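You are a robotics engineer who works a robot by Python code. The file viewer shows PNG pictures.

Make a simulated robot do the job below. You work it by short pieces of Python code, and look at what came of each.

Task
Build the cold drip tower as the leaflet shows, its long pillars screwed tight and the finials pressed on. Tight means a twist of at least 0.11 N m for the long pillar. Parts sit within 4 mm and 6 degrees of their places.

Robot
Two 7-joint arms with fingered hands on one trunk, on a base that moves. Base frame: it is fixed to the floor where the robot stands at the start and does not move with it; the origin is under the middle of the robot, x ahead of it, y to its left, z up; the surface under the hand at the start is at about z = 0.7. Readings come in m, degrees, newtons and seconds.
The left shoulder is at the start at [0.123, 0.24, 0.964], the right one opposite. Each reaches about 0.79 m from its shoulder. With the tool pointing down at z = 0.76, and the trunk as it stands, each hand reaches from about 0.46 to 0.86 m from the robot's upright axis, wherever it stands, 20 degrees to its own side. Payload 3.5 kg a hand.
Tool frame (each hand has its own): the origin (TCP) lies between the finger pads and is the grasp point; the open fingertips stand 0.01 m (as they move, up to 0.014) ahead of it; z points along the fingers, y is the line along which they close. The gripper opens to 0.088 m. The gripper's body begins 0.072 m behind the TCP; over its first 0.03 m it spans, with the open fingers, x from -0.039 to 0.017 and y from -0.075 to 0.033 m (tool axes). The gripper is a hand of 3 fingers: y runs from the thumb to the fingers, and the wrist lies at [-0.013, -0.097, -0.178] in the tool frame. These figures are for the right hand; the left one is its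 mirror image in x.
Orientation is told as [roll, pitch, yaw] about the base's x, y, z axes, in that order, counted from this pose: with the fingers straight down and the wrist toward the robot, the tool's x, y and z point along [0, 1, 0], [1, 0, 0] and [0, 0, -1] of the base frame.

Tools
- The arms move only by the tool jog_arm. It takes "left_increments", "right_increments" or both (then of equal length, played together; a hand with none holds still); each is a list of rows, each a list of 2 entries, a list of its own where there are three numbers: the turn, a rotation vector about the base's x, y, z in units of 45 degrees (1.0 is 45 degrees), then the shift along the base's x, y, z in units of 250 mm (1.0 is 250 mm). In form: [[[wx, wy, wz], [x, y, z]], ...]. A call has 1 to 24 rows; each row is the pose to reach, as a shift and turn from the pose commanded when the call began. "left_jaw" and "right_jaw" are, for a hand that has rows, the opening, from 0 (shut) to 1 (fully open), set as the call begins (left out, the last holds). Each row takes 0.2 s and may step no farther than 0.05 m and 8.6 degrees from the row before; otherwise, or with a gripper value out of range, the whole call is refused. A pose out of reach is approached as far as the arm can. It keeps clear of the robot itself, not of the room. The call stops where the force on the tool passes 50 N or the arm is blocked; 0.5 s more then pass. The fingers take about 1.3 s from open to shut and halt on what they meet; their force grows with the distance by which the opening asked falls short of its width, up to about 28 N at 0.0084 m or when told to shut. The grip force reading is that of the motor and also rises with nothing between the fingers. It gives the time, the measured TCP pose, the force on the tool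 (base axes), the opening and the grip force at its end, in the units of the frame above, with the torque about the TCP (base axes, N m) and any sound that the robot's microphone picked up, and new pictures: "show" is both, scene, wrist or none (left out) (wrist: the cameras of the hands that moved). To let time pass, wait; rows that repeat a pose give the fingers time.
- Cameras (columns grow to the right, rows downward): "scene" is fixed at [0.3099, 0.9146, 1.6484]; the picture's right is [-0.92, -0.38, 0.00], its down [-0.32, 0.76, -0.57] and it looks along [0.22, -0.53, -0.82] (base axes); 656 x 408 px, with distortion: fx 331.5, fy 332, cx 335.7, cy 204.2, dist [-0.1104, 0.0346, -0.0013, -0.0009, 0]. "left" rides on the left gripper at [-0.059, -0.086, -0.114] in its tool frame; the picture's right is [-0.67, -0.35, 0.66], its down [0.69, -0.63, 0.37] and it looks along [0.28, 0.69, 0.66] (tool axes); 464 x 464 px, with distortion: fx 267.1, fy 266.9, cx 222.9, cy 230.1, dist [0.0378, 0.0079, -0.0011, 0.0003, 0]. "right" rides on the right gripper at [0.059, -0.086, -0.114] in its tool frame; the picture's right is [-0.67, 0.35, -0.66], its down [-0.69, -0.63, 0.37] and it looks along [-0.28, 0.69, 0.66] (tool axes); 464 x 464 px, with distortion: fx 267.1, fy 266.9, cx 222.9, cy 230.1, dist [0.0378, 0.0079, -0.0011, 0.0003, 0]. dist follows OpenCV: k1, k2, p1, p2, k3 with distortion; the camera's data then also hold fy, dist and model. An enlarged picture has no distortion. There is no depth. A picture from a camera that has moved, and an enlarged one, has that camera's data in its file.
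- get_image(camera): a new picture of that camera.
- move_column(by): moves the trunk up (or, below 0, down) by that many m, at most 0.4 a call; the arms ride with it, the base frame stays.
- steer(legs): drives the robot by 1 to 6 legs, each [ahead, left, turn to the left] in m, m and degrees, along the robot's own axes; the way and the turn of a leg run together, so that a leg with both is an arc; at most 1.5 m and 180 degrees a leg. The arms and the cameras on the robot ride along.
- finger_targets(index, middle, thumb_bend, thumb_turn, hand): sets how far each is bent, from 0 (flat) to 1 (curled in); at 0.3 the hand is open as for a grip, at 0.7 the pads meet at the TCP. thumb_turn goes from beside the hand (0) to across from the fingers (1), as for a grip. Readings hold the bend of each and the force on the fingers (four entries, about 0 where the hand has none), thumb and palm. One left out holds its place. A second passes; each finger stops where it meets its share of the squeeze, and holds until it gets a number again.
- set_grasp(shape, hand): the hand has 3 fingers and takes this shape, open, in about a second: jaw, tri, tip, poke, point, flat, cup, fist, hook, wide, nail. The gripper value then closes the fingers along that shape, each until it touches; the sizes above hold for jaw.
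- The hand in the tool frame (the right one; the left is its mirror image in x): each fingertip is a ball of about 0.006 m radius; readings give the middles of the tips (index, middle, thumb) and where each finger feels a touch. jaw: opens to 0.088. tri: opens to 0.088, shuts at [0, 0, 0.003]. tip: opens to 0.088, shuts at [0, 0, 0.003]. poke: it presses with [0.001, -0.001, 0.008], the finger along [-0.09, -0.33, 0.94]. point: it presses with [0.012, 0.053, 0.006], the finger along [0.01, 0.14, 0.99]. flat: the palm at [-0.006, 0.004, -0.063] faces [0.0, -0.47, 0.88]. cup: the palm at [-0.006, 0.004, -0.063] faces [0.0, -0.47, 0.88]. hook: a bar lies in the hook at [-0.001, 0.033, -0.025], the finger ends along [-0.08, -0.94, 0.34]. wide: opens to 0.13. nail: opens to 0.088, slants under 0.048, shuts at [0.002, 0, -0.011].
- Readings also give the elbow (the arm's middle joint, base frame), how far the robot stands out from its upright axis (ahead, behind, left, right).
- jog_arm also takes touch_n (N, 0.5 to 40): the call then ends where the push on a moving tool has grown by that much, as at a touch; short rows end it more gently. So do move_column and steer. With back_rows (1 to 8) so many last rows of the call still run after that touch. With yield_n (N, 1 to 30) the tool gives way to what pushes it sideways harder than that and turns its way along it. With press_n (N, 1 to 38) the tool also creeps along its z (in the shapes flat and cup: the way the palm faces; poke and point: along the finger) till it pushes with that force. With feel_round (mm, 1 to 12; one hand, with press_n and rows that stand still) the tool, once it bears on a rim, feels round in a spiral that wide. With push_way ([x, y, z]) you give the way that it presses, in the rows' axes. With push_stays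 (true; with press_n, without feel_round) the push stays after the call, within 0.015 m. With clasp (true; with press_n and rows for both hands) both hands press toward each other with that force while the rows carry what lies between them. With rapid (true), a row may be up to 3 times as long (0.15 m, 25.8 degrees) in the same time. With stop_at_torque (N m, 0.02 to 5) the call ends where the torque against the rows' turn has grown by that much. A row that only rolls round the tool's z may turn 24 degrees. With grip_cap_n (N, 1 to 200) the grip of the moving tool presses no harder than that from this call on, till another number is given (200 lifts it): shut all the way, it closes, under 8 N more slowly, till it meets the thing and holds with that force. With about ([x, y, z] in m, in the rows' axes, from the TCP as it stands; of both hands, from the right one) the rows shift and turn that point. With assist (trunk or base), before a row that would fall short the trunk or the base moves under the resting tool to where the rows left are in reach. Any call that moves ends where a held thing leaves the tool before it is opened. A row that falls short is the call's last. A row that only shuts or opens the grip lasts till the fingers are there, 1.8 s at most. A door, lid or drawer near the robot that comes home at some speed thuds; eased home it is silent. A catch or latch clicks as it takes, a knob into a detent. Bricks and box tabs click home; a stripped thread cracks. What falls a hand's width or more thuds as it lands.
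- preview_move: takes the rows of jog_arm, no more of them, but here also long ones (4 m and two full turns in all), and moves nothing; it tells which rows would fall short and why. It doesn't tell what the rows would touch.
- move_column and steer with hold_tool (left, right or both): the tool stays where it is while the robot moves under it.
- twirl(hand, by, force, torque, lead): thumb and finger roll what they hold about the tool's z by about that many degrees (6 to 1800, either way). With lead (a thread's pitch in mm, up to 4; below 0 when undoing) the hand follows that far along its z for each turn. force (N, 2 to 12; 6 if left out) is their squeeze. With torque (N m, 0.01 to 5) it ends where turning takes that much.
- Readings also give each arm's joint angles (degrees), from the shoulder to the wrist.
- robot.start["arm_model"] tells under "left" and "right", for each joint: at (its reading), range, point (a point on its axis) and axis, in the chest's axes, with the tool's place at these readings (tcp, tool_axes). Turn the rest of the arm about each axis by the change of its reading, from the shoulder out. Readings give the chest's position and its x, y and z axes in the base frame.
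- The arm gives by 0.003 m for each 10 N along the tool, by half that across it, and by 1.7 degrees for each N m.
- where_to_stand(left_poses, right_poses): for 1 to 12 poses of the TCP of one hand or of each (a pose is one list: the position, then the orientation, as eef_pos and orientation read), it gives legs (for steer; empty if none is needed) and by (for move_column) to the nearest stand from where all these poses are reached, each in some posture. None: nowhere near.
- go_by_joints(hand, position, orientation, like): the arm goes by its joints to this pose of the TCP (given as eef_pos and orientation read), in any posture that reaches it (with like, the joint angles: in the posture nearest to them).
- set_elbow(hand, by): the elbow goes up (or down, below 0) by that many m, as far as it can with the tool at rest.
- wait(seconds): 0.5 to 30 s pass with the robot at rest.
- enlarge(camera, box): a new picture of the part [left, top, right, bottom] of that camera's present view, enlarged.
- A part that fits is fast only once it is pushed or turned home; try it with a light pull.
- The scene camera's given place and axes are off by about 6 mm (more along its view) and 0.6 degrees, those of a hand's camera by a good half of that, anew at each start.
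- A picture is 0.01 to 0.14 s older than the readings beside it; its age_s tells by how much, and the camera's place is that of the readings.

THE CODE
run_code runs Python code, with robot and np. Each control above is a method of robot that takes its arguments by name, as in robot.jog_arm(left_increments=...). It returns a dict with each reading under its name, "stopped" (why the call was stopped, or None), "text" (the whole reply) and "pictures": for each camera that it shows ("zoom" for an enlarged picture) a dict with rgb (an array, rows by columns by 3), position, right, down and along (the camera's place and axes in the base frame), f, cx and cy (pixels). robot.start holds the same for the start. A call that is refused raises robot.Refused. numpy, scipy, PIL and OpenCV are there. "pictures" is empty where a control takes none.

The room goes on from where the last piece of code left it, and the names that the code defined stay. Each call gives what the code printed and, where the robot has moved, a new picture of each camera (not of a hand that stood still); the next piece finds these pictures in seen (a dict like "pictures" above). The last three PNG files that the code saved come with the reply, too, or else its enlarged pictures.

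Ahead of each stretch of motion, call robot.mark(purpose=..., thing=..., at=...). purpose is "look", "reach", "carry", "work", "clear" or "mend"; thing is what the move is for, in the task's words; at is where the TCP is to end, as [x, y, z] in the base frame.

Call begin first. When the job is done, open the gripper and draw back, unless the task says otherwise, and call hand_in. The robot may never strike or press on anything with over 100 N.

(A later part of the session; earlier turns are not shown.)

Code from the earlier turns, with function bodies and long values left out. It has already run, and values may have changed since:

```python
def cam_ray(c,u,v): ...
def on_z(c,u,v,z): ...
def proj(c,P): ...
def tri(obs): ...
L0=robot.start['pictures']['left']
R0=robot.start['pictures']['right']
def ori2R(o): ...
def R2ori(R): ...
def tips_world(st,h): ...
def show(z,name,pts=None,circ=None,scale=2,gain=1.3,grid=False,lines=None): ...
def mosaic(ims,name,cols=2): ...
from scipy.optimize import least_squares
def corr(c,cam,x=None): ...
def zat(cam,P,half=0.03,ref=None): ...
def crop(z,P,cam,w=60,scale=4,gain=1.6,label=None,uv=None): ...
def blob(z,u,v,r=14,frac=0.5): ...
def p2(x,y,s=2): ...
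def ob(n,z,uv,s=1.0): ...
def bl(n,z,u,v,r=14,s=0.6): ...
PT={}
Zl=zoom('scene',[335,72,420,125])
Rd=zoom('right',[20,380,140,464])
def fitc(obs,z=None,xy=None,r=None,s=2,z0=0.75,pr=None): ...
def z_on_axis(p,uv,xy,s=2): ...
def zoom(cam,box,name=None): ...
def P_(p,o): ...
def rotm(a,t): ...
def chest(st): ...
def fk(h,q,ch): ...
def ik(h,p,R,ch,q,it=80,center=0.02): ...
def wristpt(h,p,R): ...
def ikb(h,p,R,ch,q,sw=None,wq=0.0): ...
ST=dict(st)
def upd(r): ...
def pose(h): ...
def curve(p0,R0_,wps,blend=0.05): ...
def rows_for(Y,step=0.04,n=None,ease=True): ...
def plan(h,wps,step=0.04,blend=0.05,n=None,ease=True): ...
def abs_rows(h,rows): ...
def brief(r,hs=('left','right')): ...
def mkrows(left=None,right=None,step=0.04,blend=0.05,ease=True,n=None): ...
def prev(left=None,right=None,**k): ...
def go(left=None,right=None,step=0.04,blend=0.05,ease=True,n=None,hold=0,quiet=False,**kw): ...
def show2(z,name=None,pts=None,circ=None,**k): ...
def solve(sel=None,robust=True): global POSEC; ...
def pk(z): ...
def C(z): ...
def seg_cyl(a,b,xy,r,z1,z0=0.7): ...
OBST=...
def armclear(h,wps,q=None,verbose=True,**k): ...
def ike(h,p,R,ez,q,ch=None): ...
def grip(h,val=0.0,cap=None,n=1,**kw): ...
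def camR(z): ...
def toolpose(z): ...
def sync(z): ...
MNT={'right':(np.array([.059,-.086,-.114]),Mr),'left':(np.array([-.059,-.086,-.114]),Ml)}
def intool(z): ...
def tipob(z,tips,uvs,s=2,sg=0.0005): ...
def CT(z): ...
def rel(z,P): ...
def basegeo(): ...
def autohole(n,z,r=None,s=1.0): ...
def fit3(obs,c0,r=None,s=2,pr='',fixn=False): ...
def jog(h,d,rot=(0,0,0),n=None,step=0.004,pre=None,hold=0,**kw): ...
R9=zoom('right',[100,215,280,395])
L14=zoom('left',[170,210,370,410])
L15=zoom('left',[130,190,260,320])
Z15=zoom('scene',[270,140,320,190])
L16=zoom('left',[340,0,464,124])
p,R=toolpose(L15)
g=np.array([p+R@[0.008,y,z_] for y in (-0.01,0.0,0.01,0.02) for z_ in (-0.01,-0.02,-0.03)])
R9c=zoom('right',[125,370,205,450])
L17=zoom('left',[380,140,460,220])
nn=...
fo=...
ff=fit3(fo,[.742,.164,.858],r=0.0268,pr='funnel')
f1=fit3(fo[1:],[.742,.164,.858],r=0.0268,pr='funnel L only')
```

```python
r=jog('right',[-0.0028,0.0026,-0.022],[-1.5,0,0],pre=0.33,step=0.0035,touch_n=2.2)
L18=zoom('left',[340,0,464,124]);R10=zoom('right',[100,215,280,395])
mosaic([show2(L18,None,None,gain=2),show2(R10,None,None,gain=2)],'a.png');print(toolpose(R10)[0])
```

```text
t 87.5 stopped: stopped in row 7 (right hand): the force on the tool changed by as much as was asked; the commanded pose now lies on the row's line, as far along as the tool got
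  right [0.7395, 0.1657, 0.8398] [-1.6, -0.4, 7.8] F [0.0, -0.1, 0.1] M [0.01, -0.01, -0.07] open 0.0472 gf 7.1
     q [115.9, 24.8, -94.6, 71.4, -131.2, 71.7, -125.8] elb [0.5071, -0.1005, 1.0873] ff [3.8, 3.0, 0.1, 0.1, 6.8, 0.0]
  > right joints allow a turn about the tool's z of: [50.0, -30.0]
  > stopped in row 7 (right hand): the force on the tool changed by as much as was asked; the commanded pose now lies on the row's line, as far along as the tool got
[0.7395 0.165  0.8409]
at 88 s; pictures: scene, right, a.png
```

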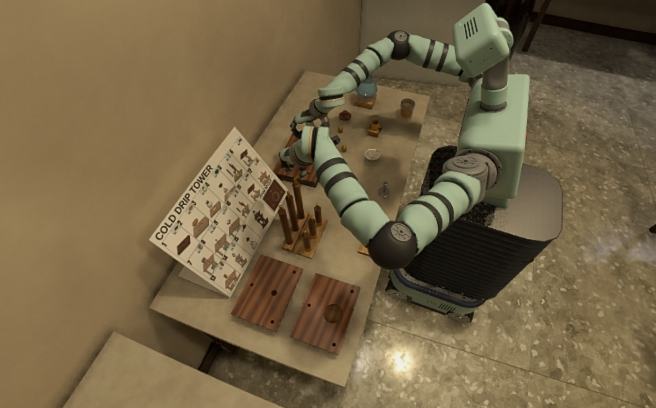

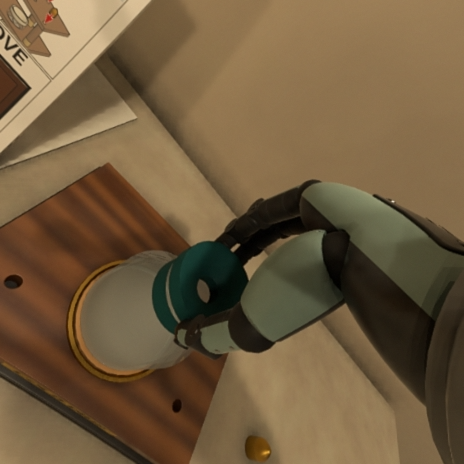

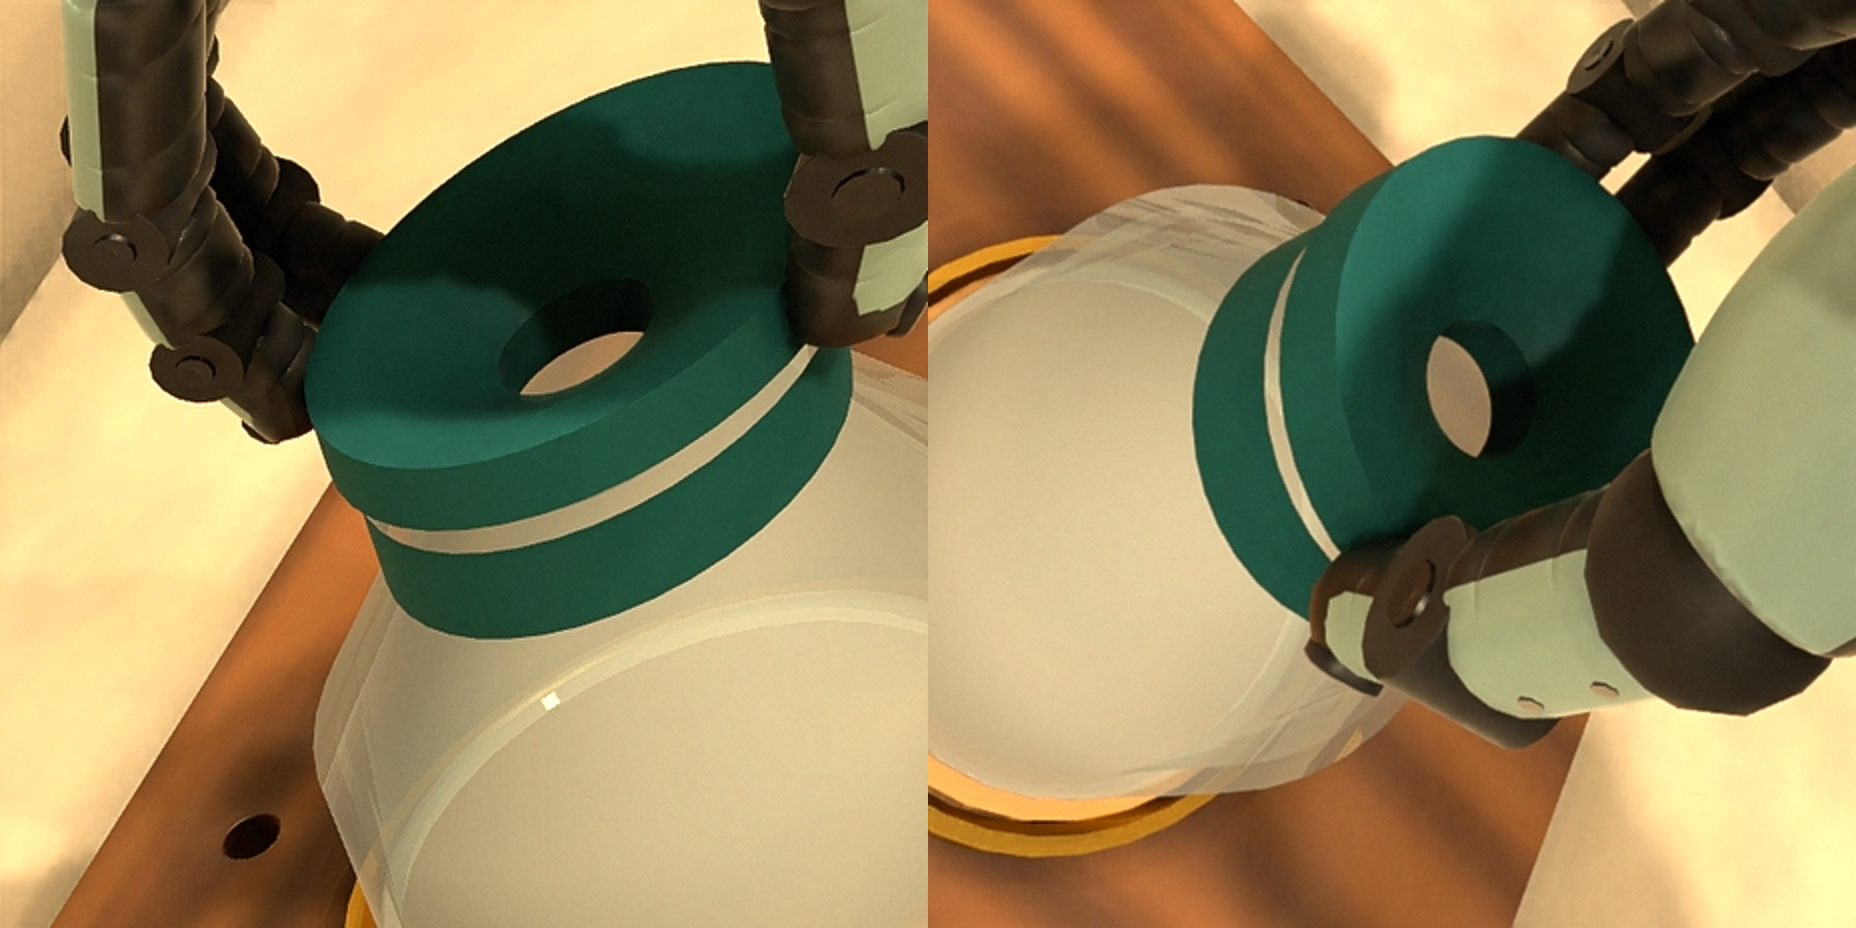

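```python
gt=fitc([(Zl,[(1001,482),(1218,482),(1110,413),(1110,551)]),(Rd,[(600,521),(777,725),(264,900),(400,622),(730,580),(740,890)])],pr='glass top')
for yaw in (-30,0,20,40,55,70):
    wr=[([.735,.16,.90],None),([.60,-.08,.90],[0,0,(8+yaw)/2]),([gt[0],gt[1],.85],[0,0,yaw]),([gt[0],gt[1],.80],None)]
    print(yaw,robot.preview_move(**mkrows(right=wr+[([gt[0],gt[1],.76],None)]))['text'].split('\n')[0]);armclear('right',wr+[([gt[0],gt[1],.76],None)])
```

```text
glass top [ 0.4635 -0.2408  0.7671  0.0301] rms mm 0.45
-30 right hand would fall short: row 12, 13, 14, 15, 16, 17, 18 (row 12: joint 4 at its end (1 is at the shoulder); short by 0.016 m and 1.0 degrees; the last pose is in reach with the trunk moved by 0.05 m; with assist the robot looks for a place from which the rows are in reach)
right end q [ 129.  101. -146.  143. -163.   72.  -87.] elbow [ 0.289 -0.409  1.127] err 17.9 close: {}
0 right hand would fall short: row 13, 15, 16 (row 13: joint 4 at its end (1 is at the shoulder); short by 0.02 m and 0.0 degrees; another posture of the arm reaches the last pose; with assist the robot looks for a place from which the rows are in reach)
right end q [ 125.  120. -146.  143. -163.   46. -118.] elbow [ 0.197 -0.427  1.094] err 8.2 close: {}
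20 every row is in reach
right end q [ 126.  124. -146.  140. -146.   33. -147.] elbow [ 0.174 -0.427  1.085] err 0.0 close: {}
40 right hand would fall short: row 14, 15, 16, 17, 18 (row 14: joint 7 at its end (1 is at the shoulder); short by 0.04 m and 3.0 degrees; another posture of the arm reaches the last pose; with assist the robot looks for a place from which the rows are in reach)
right end q [   8.  124.  -34.  134. -135.   -1. -137.] elbow [ 0.248 -0.396  1.169] err 0.0 close: {}
55 right hand would fall short: row 12, 13, 14, 15, 16, 17, 18 (row 12: joint 7 at its end (1 is at the shoulder); short by 0.034 m and 4.0 degrees; another posture of the arm reaches the last pose; with assist the robot looks for a place from which the rows are in reach)
right end q [  -7.  128.  -21.  127. -158.  -17. -115.] elbow [ 0.27  -0.383  1.178] err 0.0 close: {}
70 right hand would fall short: row 10, 11, 12, 13, 14, 15, 16, 17, 18 (row 10: joint 7 at its end (1 is at the shoulder); short by 0.006 m and 1.0 degrees; another posture of the arm reaches the last pose; with assist the robot looks for a place from which the rows are in reach)
right end q [ -17.  130.  -12.  121. -163.  -30. -113.] elbow [ 0.289 -0.376  1.178] err 0.0 close: {}
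at 88 s; pictures: scene
```

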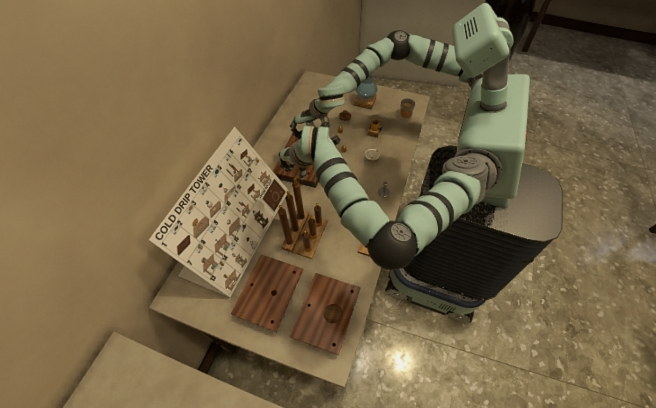

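```python
def camat(h,p,o):
    R=ori2R(o) if np.shape(o)==(3,) else o;t,M=MNT[h];Rc=R@M
    c=dict(R0 if h=='right' else L0,position=np.array(p)+R@t,right=Rc[:,0],down=Rc[:,1],along=Rc[:,2]);return corr(c,h)
pts=np.array([PT['h_r'],PT['h_b'],PT['h_l']]);pts=np.r_[pts,pts+[0,0,0.2]]
for p,o in [([.56,-.12,.88],[0,0,25]),([.56,-.12,.93],[0,0,30]),([.58,-.14,.92],[0,0,35]),([.52,-.17,.88],[0,0,25]),([.4635,-.24,.80],[0,0,22])]:
    print(p,o,np.round(proj(camat('right',p,o),pts)).astype(int).tolist())
    wr=[([.735,.16,.90],None),(p,o)]
    print(robot.preview_move(**mkrows(right=wr+[([gt[0],gt[1],.83],[0,0,22]),([gt[0],gt[1],.76],None)]))['text'].split('\n')[0])
```

```text
[0.56, -0.12, 0.88] [0, 0, 25] [[151, 133], [171, 86], [87, 31], [255, -5], [261, -44], [158, -194]]
every row is in reach
[0.56, -0.12, 0.93] [0, 0, 30] [[148, 161], [172, 119], [100, 73], [235, 59], [249, 22], [165, -76]]
every row is in reach
[0.58, -0.14, 0.92] [0, 0, 35] [[149, 153], [178, 116], [108, 65], [238, 45], [258, 17], [176, -86]]
every row is in reach
[0.52, -0.17, 0.88] [0, 0, 25] [[156, 104], [174, 64], [98, 8], [253, -35], [258, -65], [166, -206]]
every row is in reach
[0.4635, -0.24, 0.8] [0, 0, 22] [[178, 16], [190, -17], [110, -99], [300, -208], [292, -212], [197, -484]]
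every row is in reach
at 88 s; pictures: scene
```

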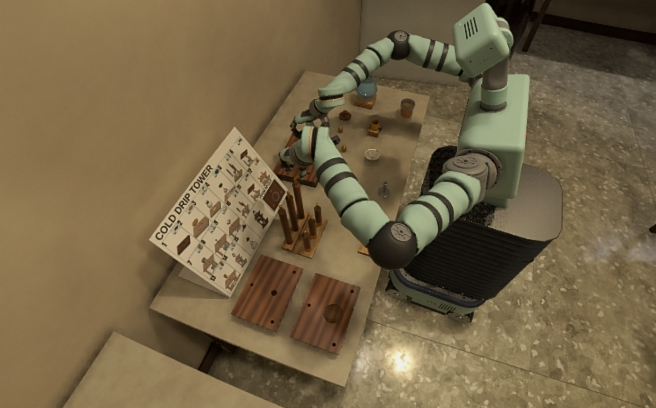

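```python
p_=[.585,-.135,.93];o_=[0,-14,35]
print(np.round(proj(camat('right',p_,o_),pts)).astype(int).tolist())
wr=[([.738,.163,.90],None),(p_,o_)]
s1=rel(L14,PT['lp1']);s2=rel(L14,PT['lp1s']);print(s1,s2)
pl,Rl=pose('left');t1=pl+Rl@s1;print(t1)
wl=[([t1[0],t1[1],t1[2]-0.010],[0,0,-12])]
prev(left=wl,right=wr)
robot.mark(purpose='clear',thing='funnel',at=p_)
r=grip('right',0.78)
robot.mark(purpose='reach',thing='long pillar',at=[float(t1[0]),float(t1[1]),float(t1[2]-.01)])
r=go(left=wl,right=wr,step=0.04,left_jaw=0.25,right_jaw=0.9)
L19=zoom('left',[180,220,330,370]);show2(L19,'a.png',None,gain=1.8)
```

```text
[[109, 193], [136, 159], [65, 112], [196, 95], [209, 77], [135, -5]]
[ 0.0002 -0.0012  0.0223] [ 0.0001 -0.0012  0.0493]
[0.6465 0.4085 0.9234]
every row is in reach
left fingertips at the last pose, as now bent (base frame): [[0.672, 0.403, 0.91], [0.645, 0.416, 0.953], [0.62, 0.415, 0.91]]
right fingertips at the last pose, as now bent (base frame): [[0.604, -0.113, 0.933], [0.613, -0.125, 0.933], [0.56, -0.152, 0.919]]
t 88.7 stopped: None
  right [0.7405, 0.1662, 0.8405] [-1.7, -0.4, 7.8] F [0.1, -0.5, 1.1] M [0.01, -0.02, -0.02] open 0.0689 gf 0.0
     q [116.0, 24.6, -94.6, 71.2, -131.2, 71.7, -125.8] elb [0.5075, -0.1011, 1.0861] ff [0.0, 0.0, 0.0, 0.0, 0.0, 0.0]
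  > right joints allow a turn about the tool's z of: [50.0, -30.0]
   tips [[0.0061, 0.039, 0.0028], [-0.009, 0.0397, 0.0034], [0.0012, -0.041, 0.0025]]
t 92.2 stopped: None
  left [0.6459, 0.4084, 0.9121] [0.1, 0.1, -12.1] F [-0.3, -0.2, -0.4] M [-0.04, 0.01, -0.01] open 0.0216 gf 0.0
     q [87.2, 95.5, -64.1, 115.4, 98.9, -65.7, 54.3] elb [0.3153, 0.6099, 1.1001] ff [0.0, 0.0, 0.1, 0.0, 0.0, 0.1]
  right [0.5834, -0.135, 0.9297] [-0.2, -14.2, 35.4] F [0.6, -1.3, -0.5] M [-0.01, 0.0, -0.03] open 0.0801 gf 0.1
     q [110.7, 107.0, -92.6, 133.9, -107.3, 34.9, -162.9] elb [0.2636, -0.4148, 1.1285] ff [0.0, 0.0, 0.1, 0.0, 0.1, 0.1]
  > left joints allow a turn about the tool's z of: [90.0, -80.0]
  > right joints allow a turn about the tool's z of: [360.0, 0.0]
at 92 s; pictures: scene, right, left, a.png
```

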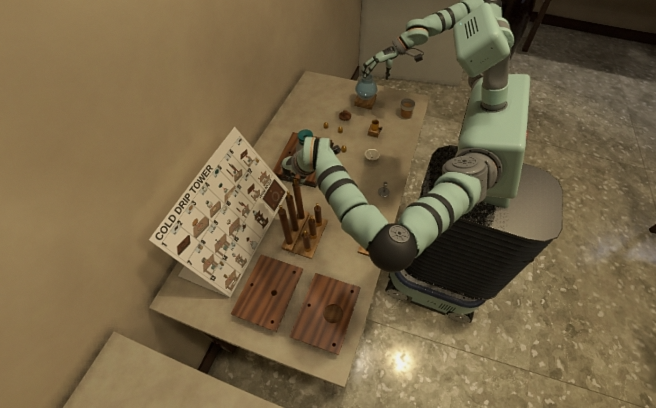

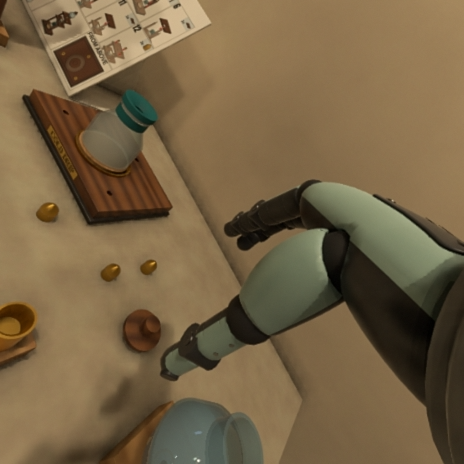

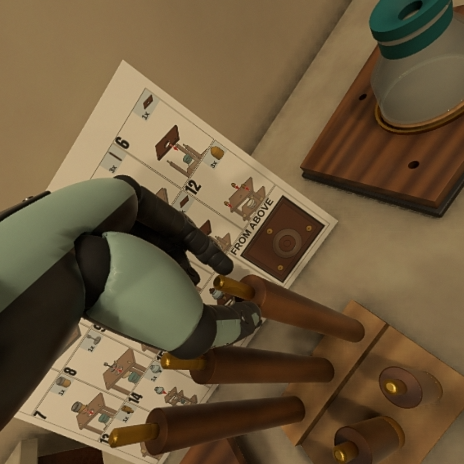

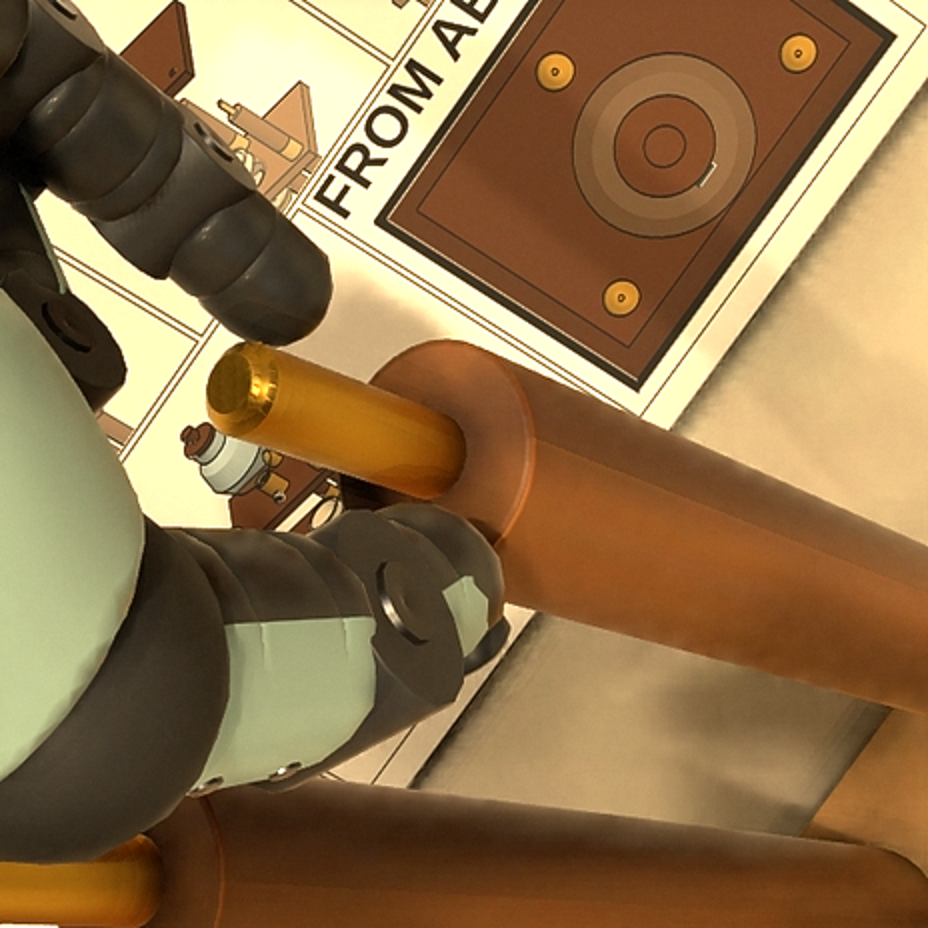

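```python
def axis_in_tool(z,uv_top,uv_sh,L=0.027,s=2):
    c=CT(z);p,R=pose(z['cam']);dn=R.T@[0,0,-1.0]
    def f(x): return np.r_[proj(c,x)[0]-p2(*uv_top,s),proj(c,x+dn*L)[0]-p2(*uv_sh,s)]
    s_=least_squares(f,[0,0,-.01],x_scale=.001);return s_.x,s_.fun
print(axis_in_tool(L19,(231,384),(449,447)))
c=CT(L19);print(on_z(c,*p2(231,384),-0.0105),on_z(c,*p2(449,447),0.0165),ST['left_fingertips'])
```

```text
(array([-0.0058, -0.0065, -0.0208]), array([ 1.156 , -3.2076, -1.3264,  3.6804]))
[ 0.0006  0.0015 -0.0105] [-0.0019  0.0003  0.0165] [[0.0008, 0.0172, 0.0034], [0.0076, -0.0023, -0.0392], [-0.0001, -0.017, 0.0021]]
at 92 s; pictures: none, as the robot has not moved
```

```python
r=grip('left',0.0,10,n=2)
L20=zoom('left',[180,220,380,420]);show2(L20,'a.png',None,gain=1.8)
hb=PT['h_b']
for k in ['lp1']: OBST.pop(k)
pl,Rl=pose('left')
wl=[([pl[0],pl[1],.965],None),([.70,.32,.968],None),([.80,.25,.968],None),([hb[0],hb[1],.968],[0,0,-15]),([hb[0],hb[1],.95],None)]
prev(left=wl,step=0.025);armclear('left',wl)
```

```text
t 93.7 stopped: None
  left [0.6459, 0.4085, 0.9119] [0.0, 0.1, -12.1] F [-0.6, 0.6, 0.4] M [0.0, -0.03, -0.01] open 0.002 gf 10.1
     q [87.2, 95.5, -64.1, 115.4, 98.9, -65.6, 54.3] elb [0.3153, 0.6099, 1.1001] ff [9.6, 0.0, 0.0, 0.0, 9.6, 0.1]
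  > left joints allow a turn about the tool's z of: [90.0, -80.0]
   tips [[-0.0013, 0.0058, 0.0029], [0.0075, -0.0028, -0.0436], [-0.0004, -0.0087, 0.0016]]
every row is in reach
left fingertips at the last pose, as now bent (base frame): [[0.818, 0.169, 0.948], [0.811, 0.179, 0.995], [0.804, 0.174, 0.949]]
left end q [108.  39. -69.  61.  96. -79.  55.] elbow [0.503 0.389 1.082] err 0.0 close: {}
at 94 s; pictures: scene, left, a.png
```

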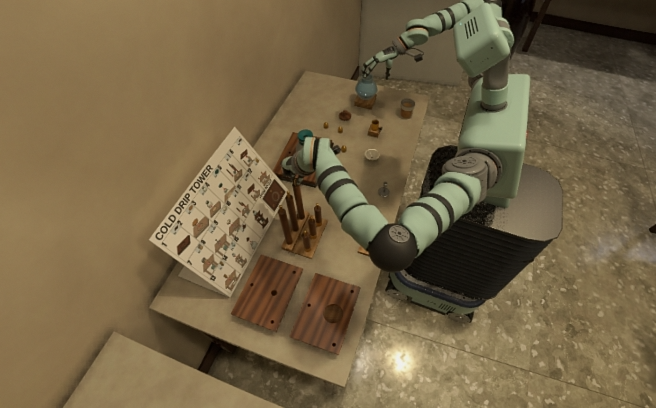

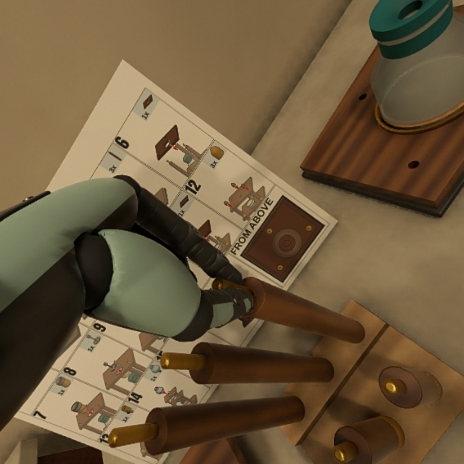

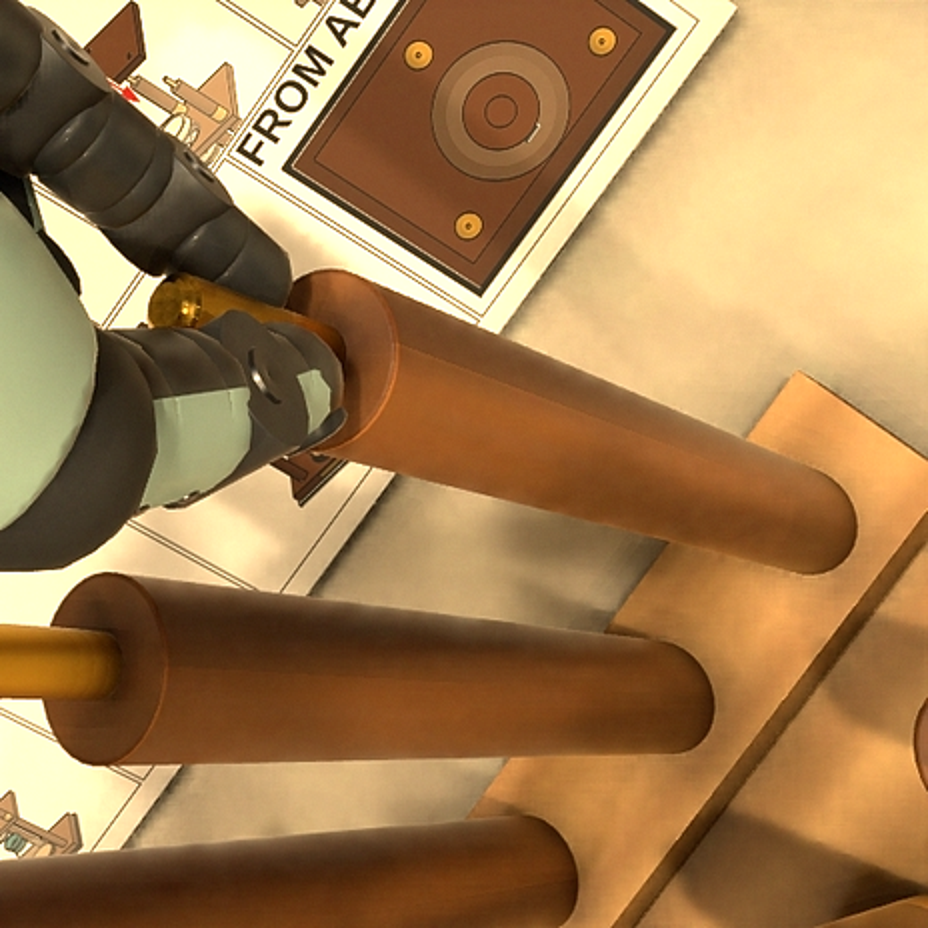

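```python
wl=[([pl[0],pl[1],.968],None),([.70,.32,.968],None),([.80,.25,.968],None),([hb[0]+.001,hb[1],.968],[0,0,-15]),([hb[0]+.001,hb[1],.953],None)]
robot.mark(purpose='carry',thing='long pillar',at=[float(hb[0]),float(hb[1]),0.93])
r=go(left=wl,step=0.018,blend=0.025)
def look(cam,P,half=0.03): 
    return zat(cam,P,half)
def trio(P,half=0.03,name='a.png',gain=2.0,cams=('scene','left','right'),pts=None,circ=None):
    zs={c:zat(c,P,half) for c in cams}
    ims=[]
    for c in cams:
        im=show2(zs[c],None,pts,circ,gain=gain)
        ims.append(im)
    for k,(c,im) in enumerate(zip(cams,ims)): im.save('abc'[k]+'.png')
    return zs
T=trio(hb+[0,0,.012],pts=[hb])
```

```text
t 98.3 stopped: stopped in row 21 (left hand): the held thing left the tool; the commanded pose is now the measured one
  left [0.8066, 0.2061, 0.9699] [0.3, -0.1, -13.7] F [0.4, 0.2, 1.0] M [-0.02, 0.0, 0.01] open 0.0 gf 8.2
     q [108.6, 45.7, -67.0, 66.8, 98.2, -83.0, 57.2] elb [0.493, 0.4176, 1.0909] ff [0.0, 0.0, 0.1, 0.1, 0.0, 0.0]
  > left joints allow a turn about the tool's z of: [50.0, -70.0]
  > stopped in row 21 (left hand): the held thing left the tool; the commanded pose is now the measured one
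at 99 s; pictures: scene, left, a.png, b.png, c.png
```

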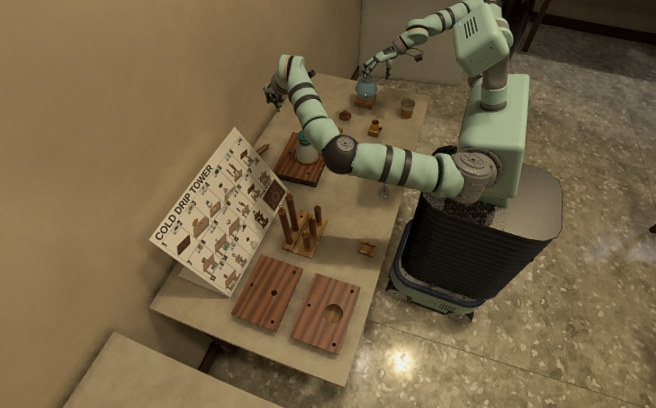

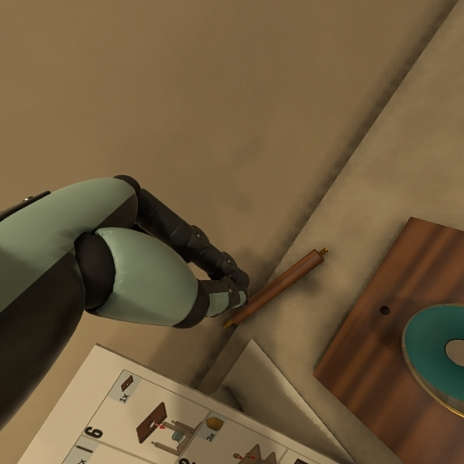

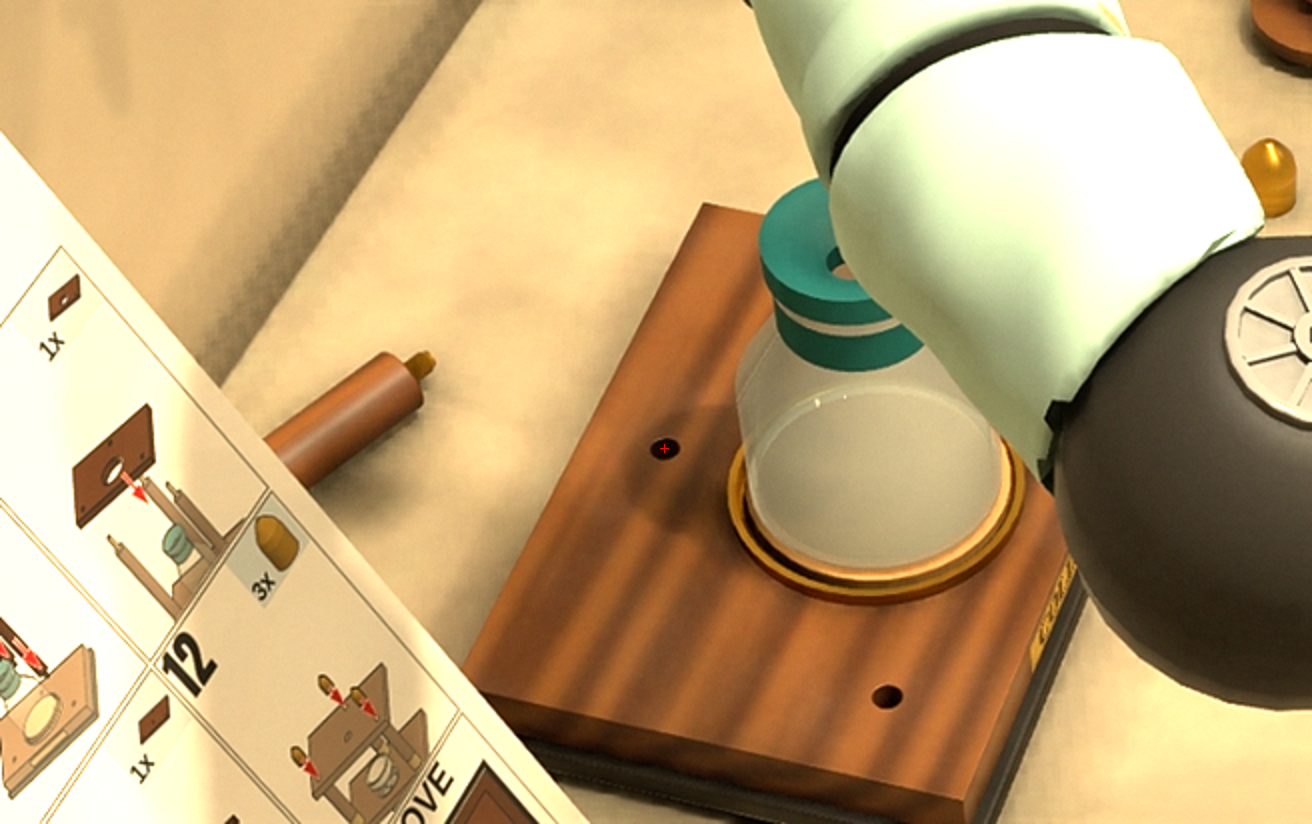

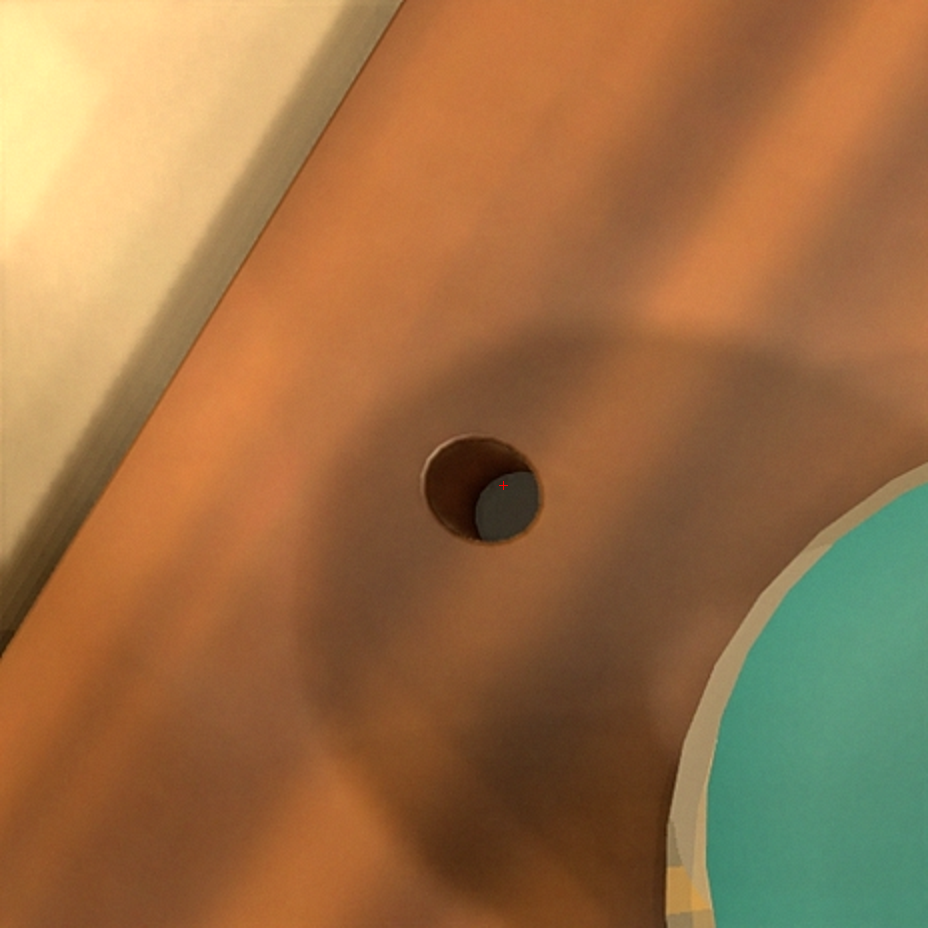

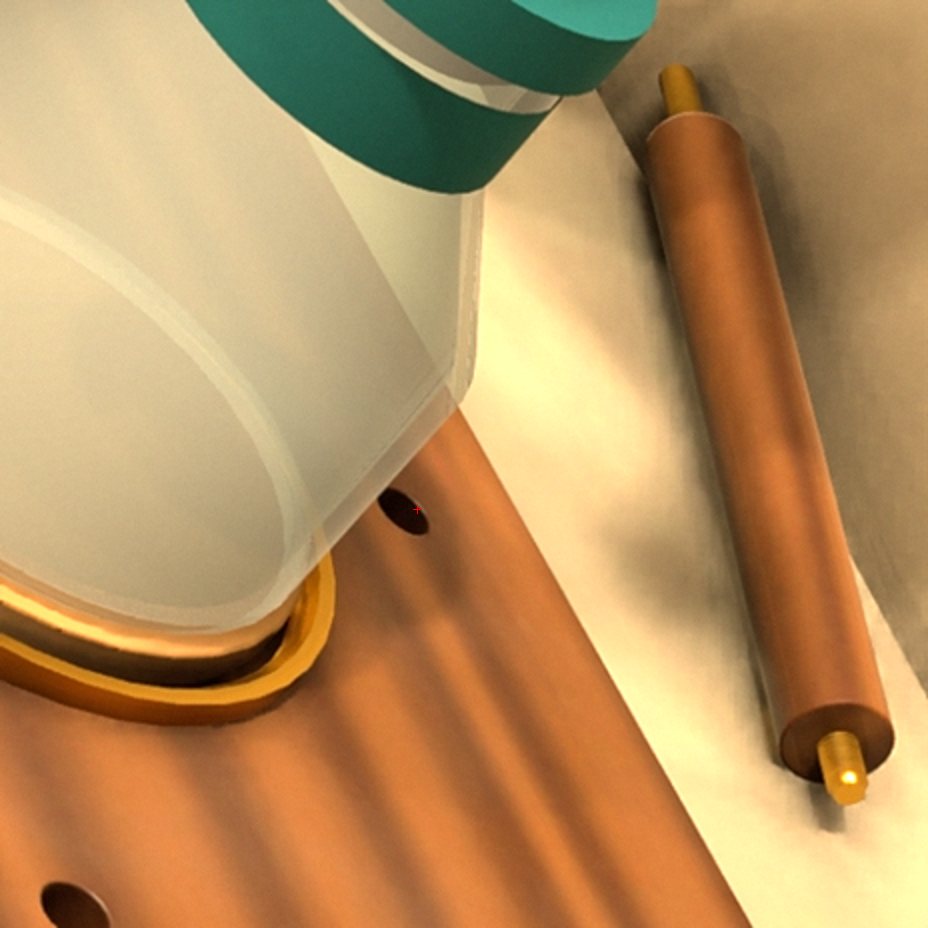

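```python
print(r['text'][-600:])
La1=zoom('left',[215,230,345,360]);Ra1=zoom('right',[130,75,215,195]);La2=zoom('left',[60,300,380,464]);Ra2=zoom('right',[40,0,230,130])
mosaic([show2(La1,None,gain=1.8),show2(Ra1,None,gain=1.8)],'a.png');mosaic([show2(La2,None,gain=1.6),show2(Ra2,None,gain=1.6)],'b.png')
Za1=zoom('scene',[215,115,315,205]);show2(Za1,'c.png',gain=1.6)
```

```text
0.0035], [-0.0086, 0.0464, 0.0029], [-0.0001, -0.0452, 0.0027]]
right_joint angles: [110.9, 107.2, -92.5, 134.2, -107.2, 35.1, -162.9]
right_elbow: [0.2644, -0.4172, 1.1265]
left joints allow a turn about the tool's z of: [50.0, -70.0]
trunk travel left (down, up): [-0.121, 0.334]
robot x, y, heading: [0.0886, 0.1028, 0.2]
stands out: [0.757, 0.26, 0.387, 0.592]
chest position: [0.1505, 0.1004, 1.0332]
chest axes: [[0.9562, 0.0016, -0.2928], [-0.0016, 1.0, 0.0001], [0.2928, 0.0004, 0.9562]]
stopped in row 21 (left hand): the held thing left the tool; the commanded pose is now the measured one
at 104 s; pictures: a.png, b.png, c.png
```

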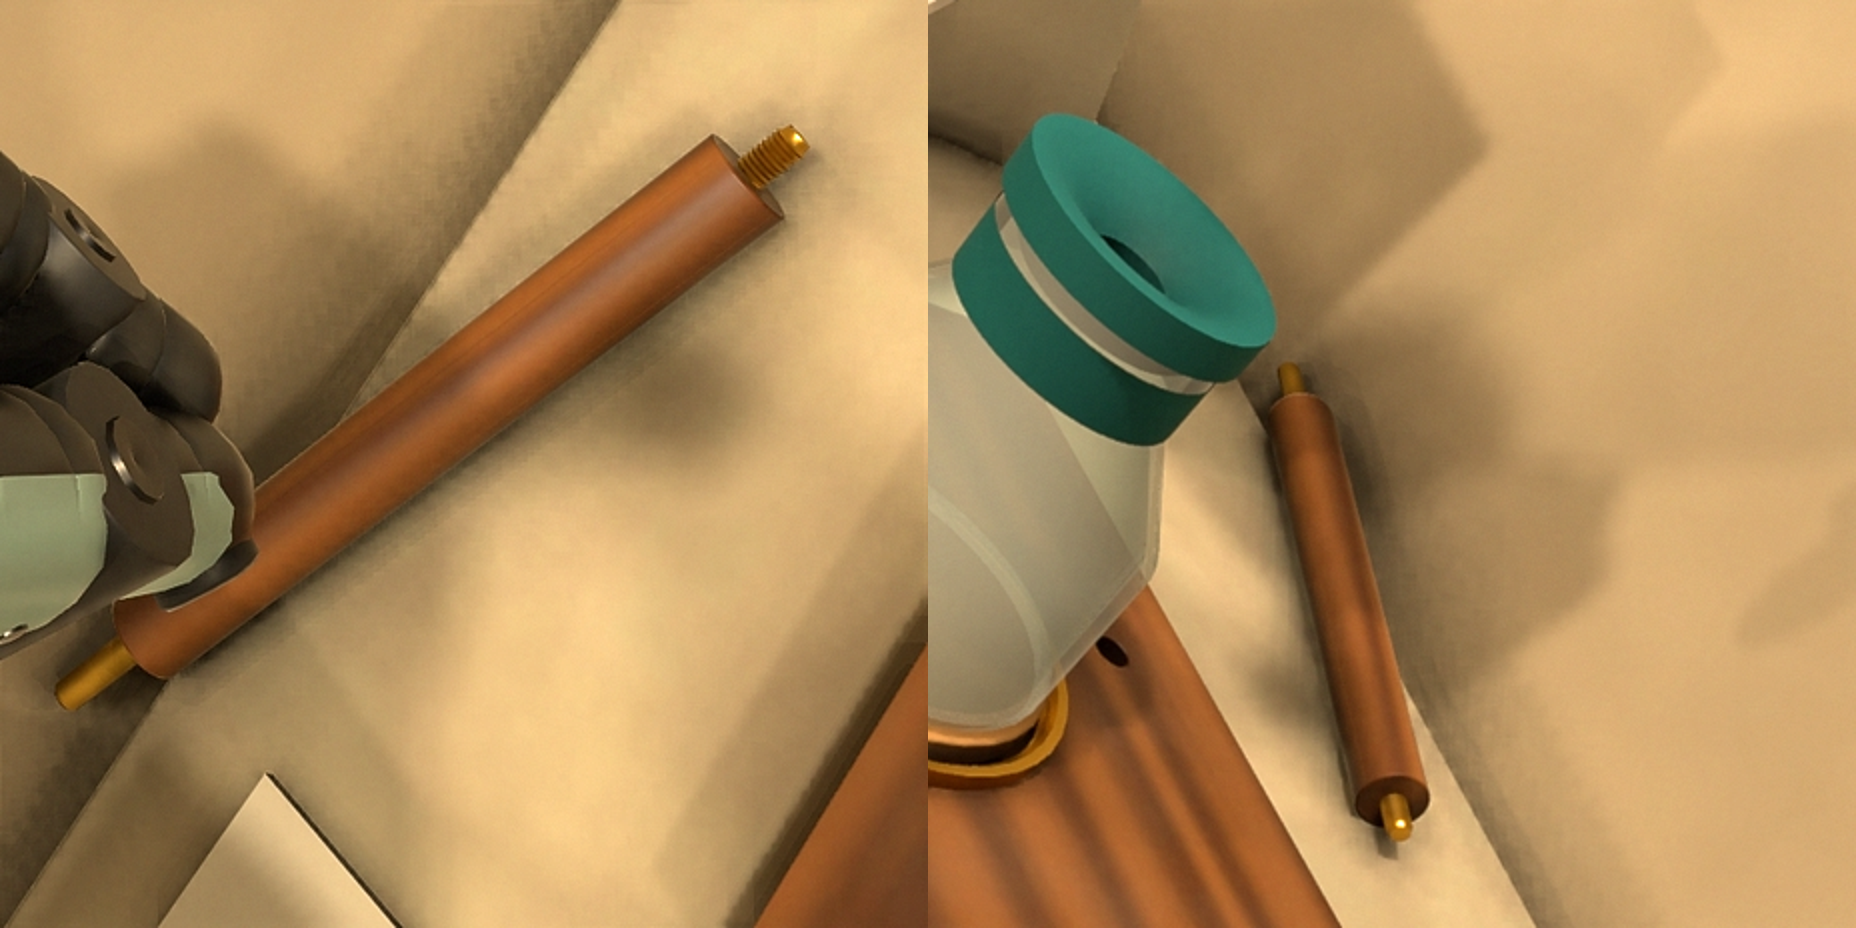

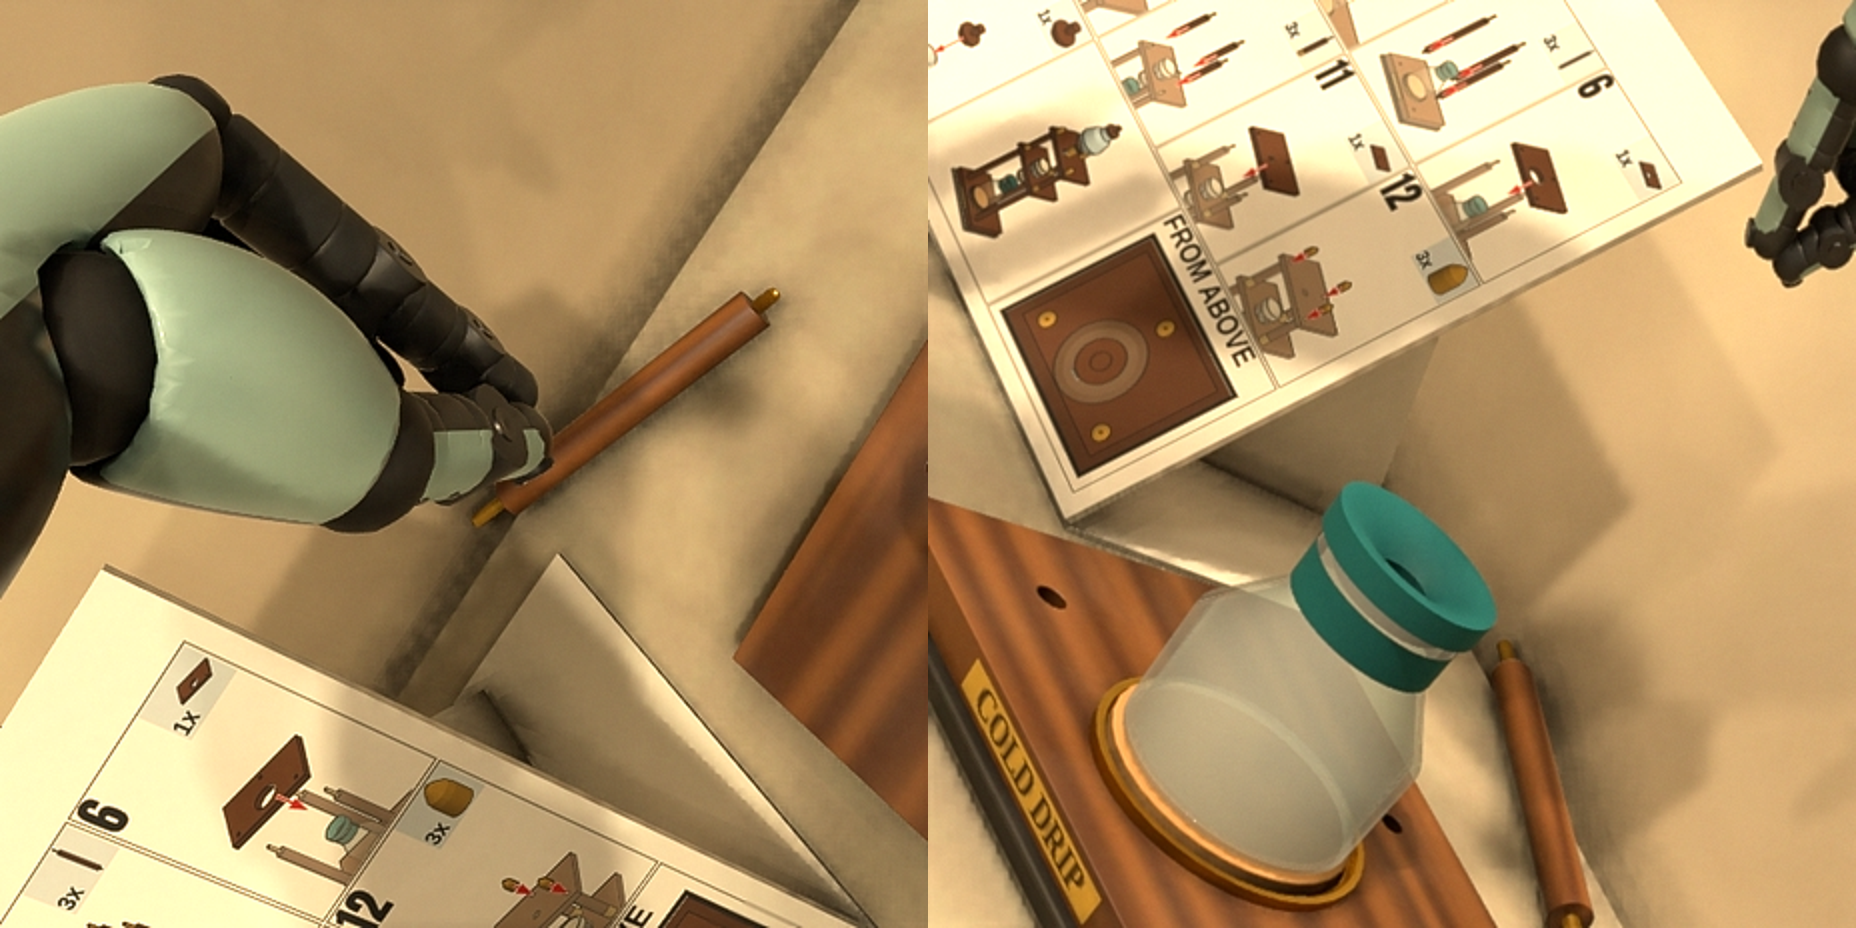

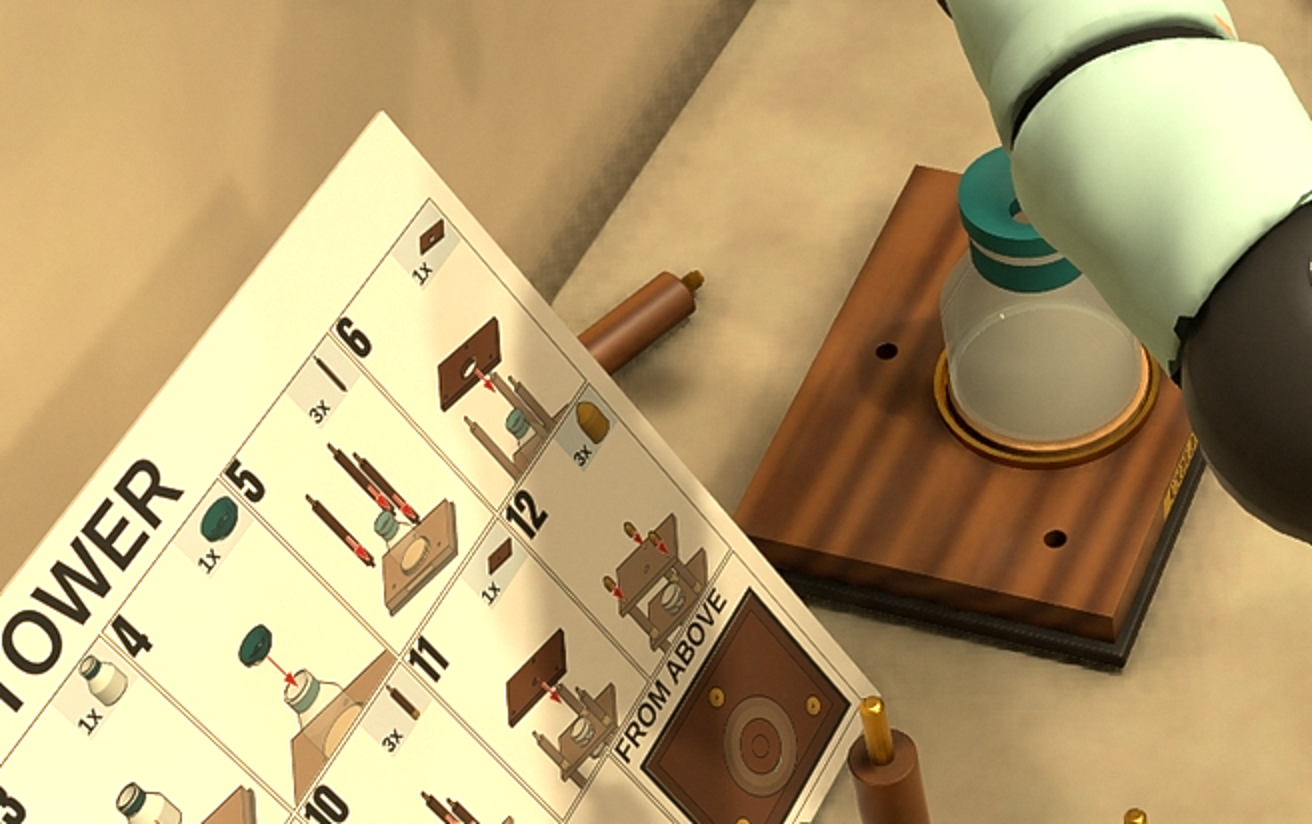

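```python
Lh=T['left'];Rh=T['right']
ob('h_b',Lh,p2(482,489),2);ob('h_b',Rh,p2(405,511),2);ob('h_r',Rh,p2(76,907),3);ob('h_l',Ra2,p2(1051-928,597),1);ob('c_fl',La2,p2(734,657),1)
solve(['h_b','h_r','h_l'])
thr=tri([(C(La1),*p2(749,175)),(C(Ra1),*p2(1393-928,802))]);print('thread shoulder',thr)
tip=tri([(C(La1),*p2(801,136)),(C(Ra1),*p2(1401-928,830))]);print('thread tip',tip)
sh=on_z(C(La1),*p2(138,642),0.711);print('stud shoulder',sh,on_z(C(La1),*p2(749,175),0.711))
stt=tri([(C(La1),*p2(64,698)),(C(Ra1),*p2(1288-928,368))]);print('stud tip',stt,on_z(C(La1),*p2(64,698),0.711))
print('leaf top',tri([(C(La2),*p2(106,566)),(C(Ra2),*p2(1762-928,167)),(C(Za1),*p2(381,110))]))
print('leaf bottom',on_z(C(Ra2),*p2(1068-928,523),0.702),'foot corner',on_z(C(La2),*p2(558,553),0.703))
print('table edge',on_z(C(La1),*p2(620,0),.7),on_z(C(La1),*p2(10,922),.7))
a=on_z(C(La1),*p2(749,175),0.711);u=(sh-a);print(np.linalg.norm(u),np.degrees(np.arctan2(u[1],u[0])))
```

```text
scene [ 2.09 -5.31 -6.37] [-0.106 -0.216  0.428] sd [2.1 1.7 2.1]
left [-0.76 -2.25  9.99] [ 0.068  0.446 -0.013] sd [0.4 0.4 0.7]
right [-0.87 -0.32 -1.32] [0.571 0.244 0.202] sd [0.5 0.4 0.8]
chi2 90.3 obs 175
  pose left [0.7109 0.1676 1.0828] [ 0.5 -0.2 -0.2] [ 0.03  0.11 -0.05]
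  pose right [ 0.4594 -0.1508  1.0168] [0.3 0.1 0.1] [-0.01  0.09  0.  ]
  pose right [ 0.4593 -0.1508  1.0168] [ 0.3 -0.1  0.1] [0.01 0.08 0.04]
  pose left [0.711  0.1674 1.0827] [ 0.2  0.2 -0.2] [-0.05  0.06 -0.01]
h_b [0.8121 0.1709 0.7301] [0.7 0.5 0.7]
h_r [0.719  0.0822 0.7301] [0.6 0.5 0.7]
h_l [0.702  0.2375 0.7301] [0.6 0.4 0.7]
thread shoulder (array([0.9237, 0.1597, 0.7104]), [5.302614686468846e-05, 5.302614686465163e-05])
thread tip (array([0.9187, 0.1476, 0.712 ]), [0.00018729242273303953, 0.0001872924227331022])
stud shoulder [0.9768 0.3294 0.711 ] [0.9234 0.1597 0.711 ]
stud tip (array([0.9847, 0.3538, 0.7104]), [0.00022021305873119436, 0.0002202130587310602]) [0.9844 0.3534 0.711 ]
leaf top (array([0.893 , 0.3247, 0.9646]), [0.00039403658016120966, 0.0013071643445264098, 0.0010254897350511685])
leaf bottom [0.7459 0.3226 0.702 ] foot corner [0.935  0.3278 0.703 ]
table edge [0.9814 0.1426 0.7   ] [0.967  0.4045 0.7   ]
0.177909887567733 72.55553190954092
at 104 s; pictures: none, as the robot has not moved
```

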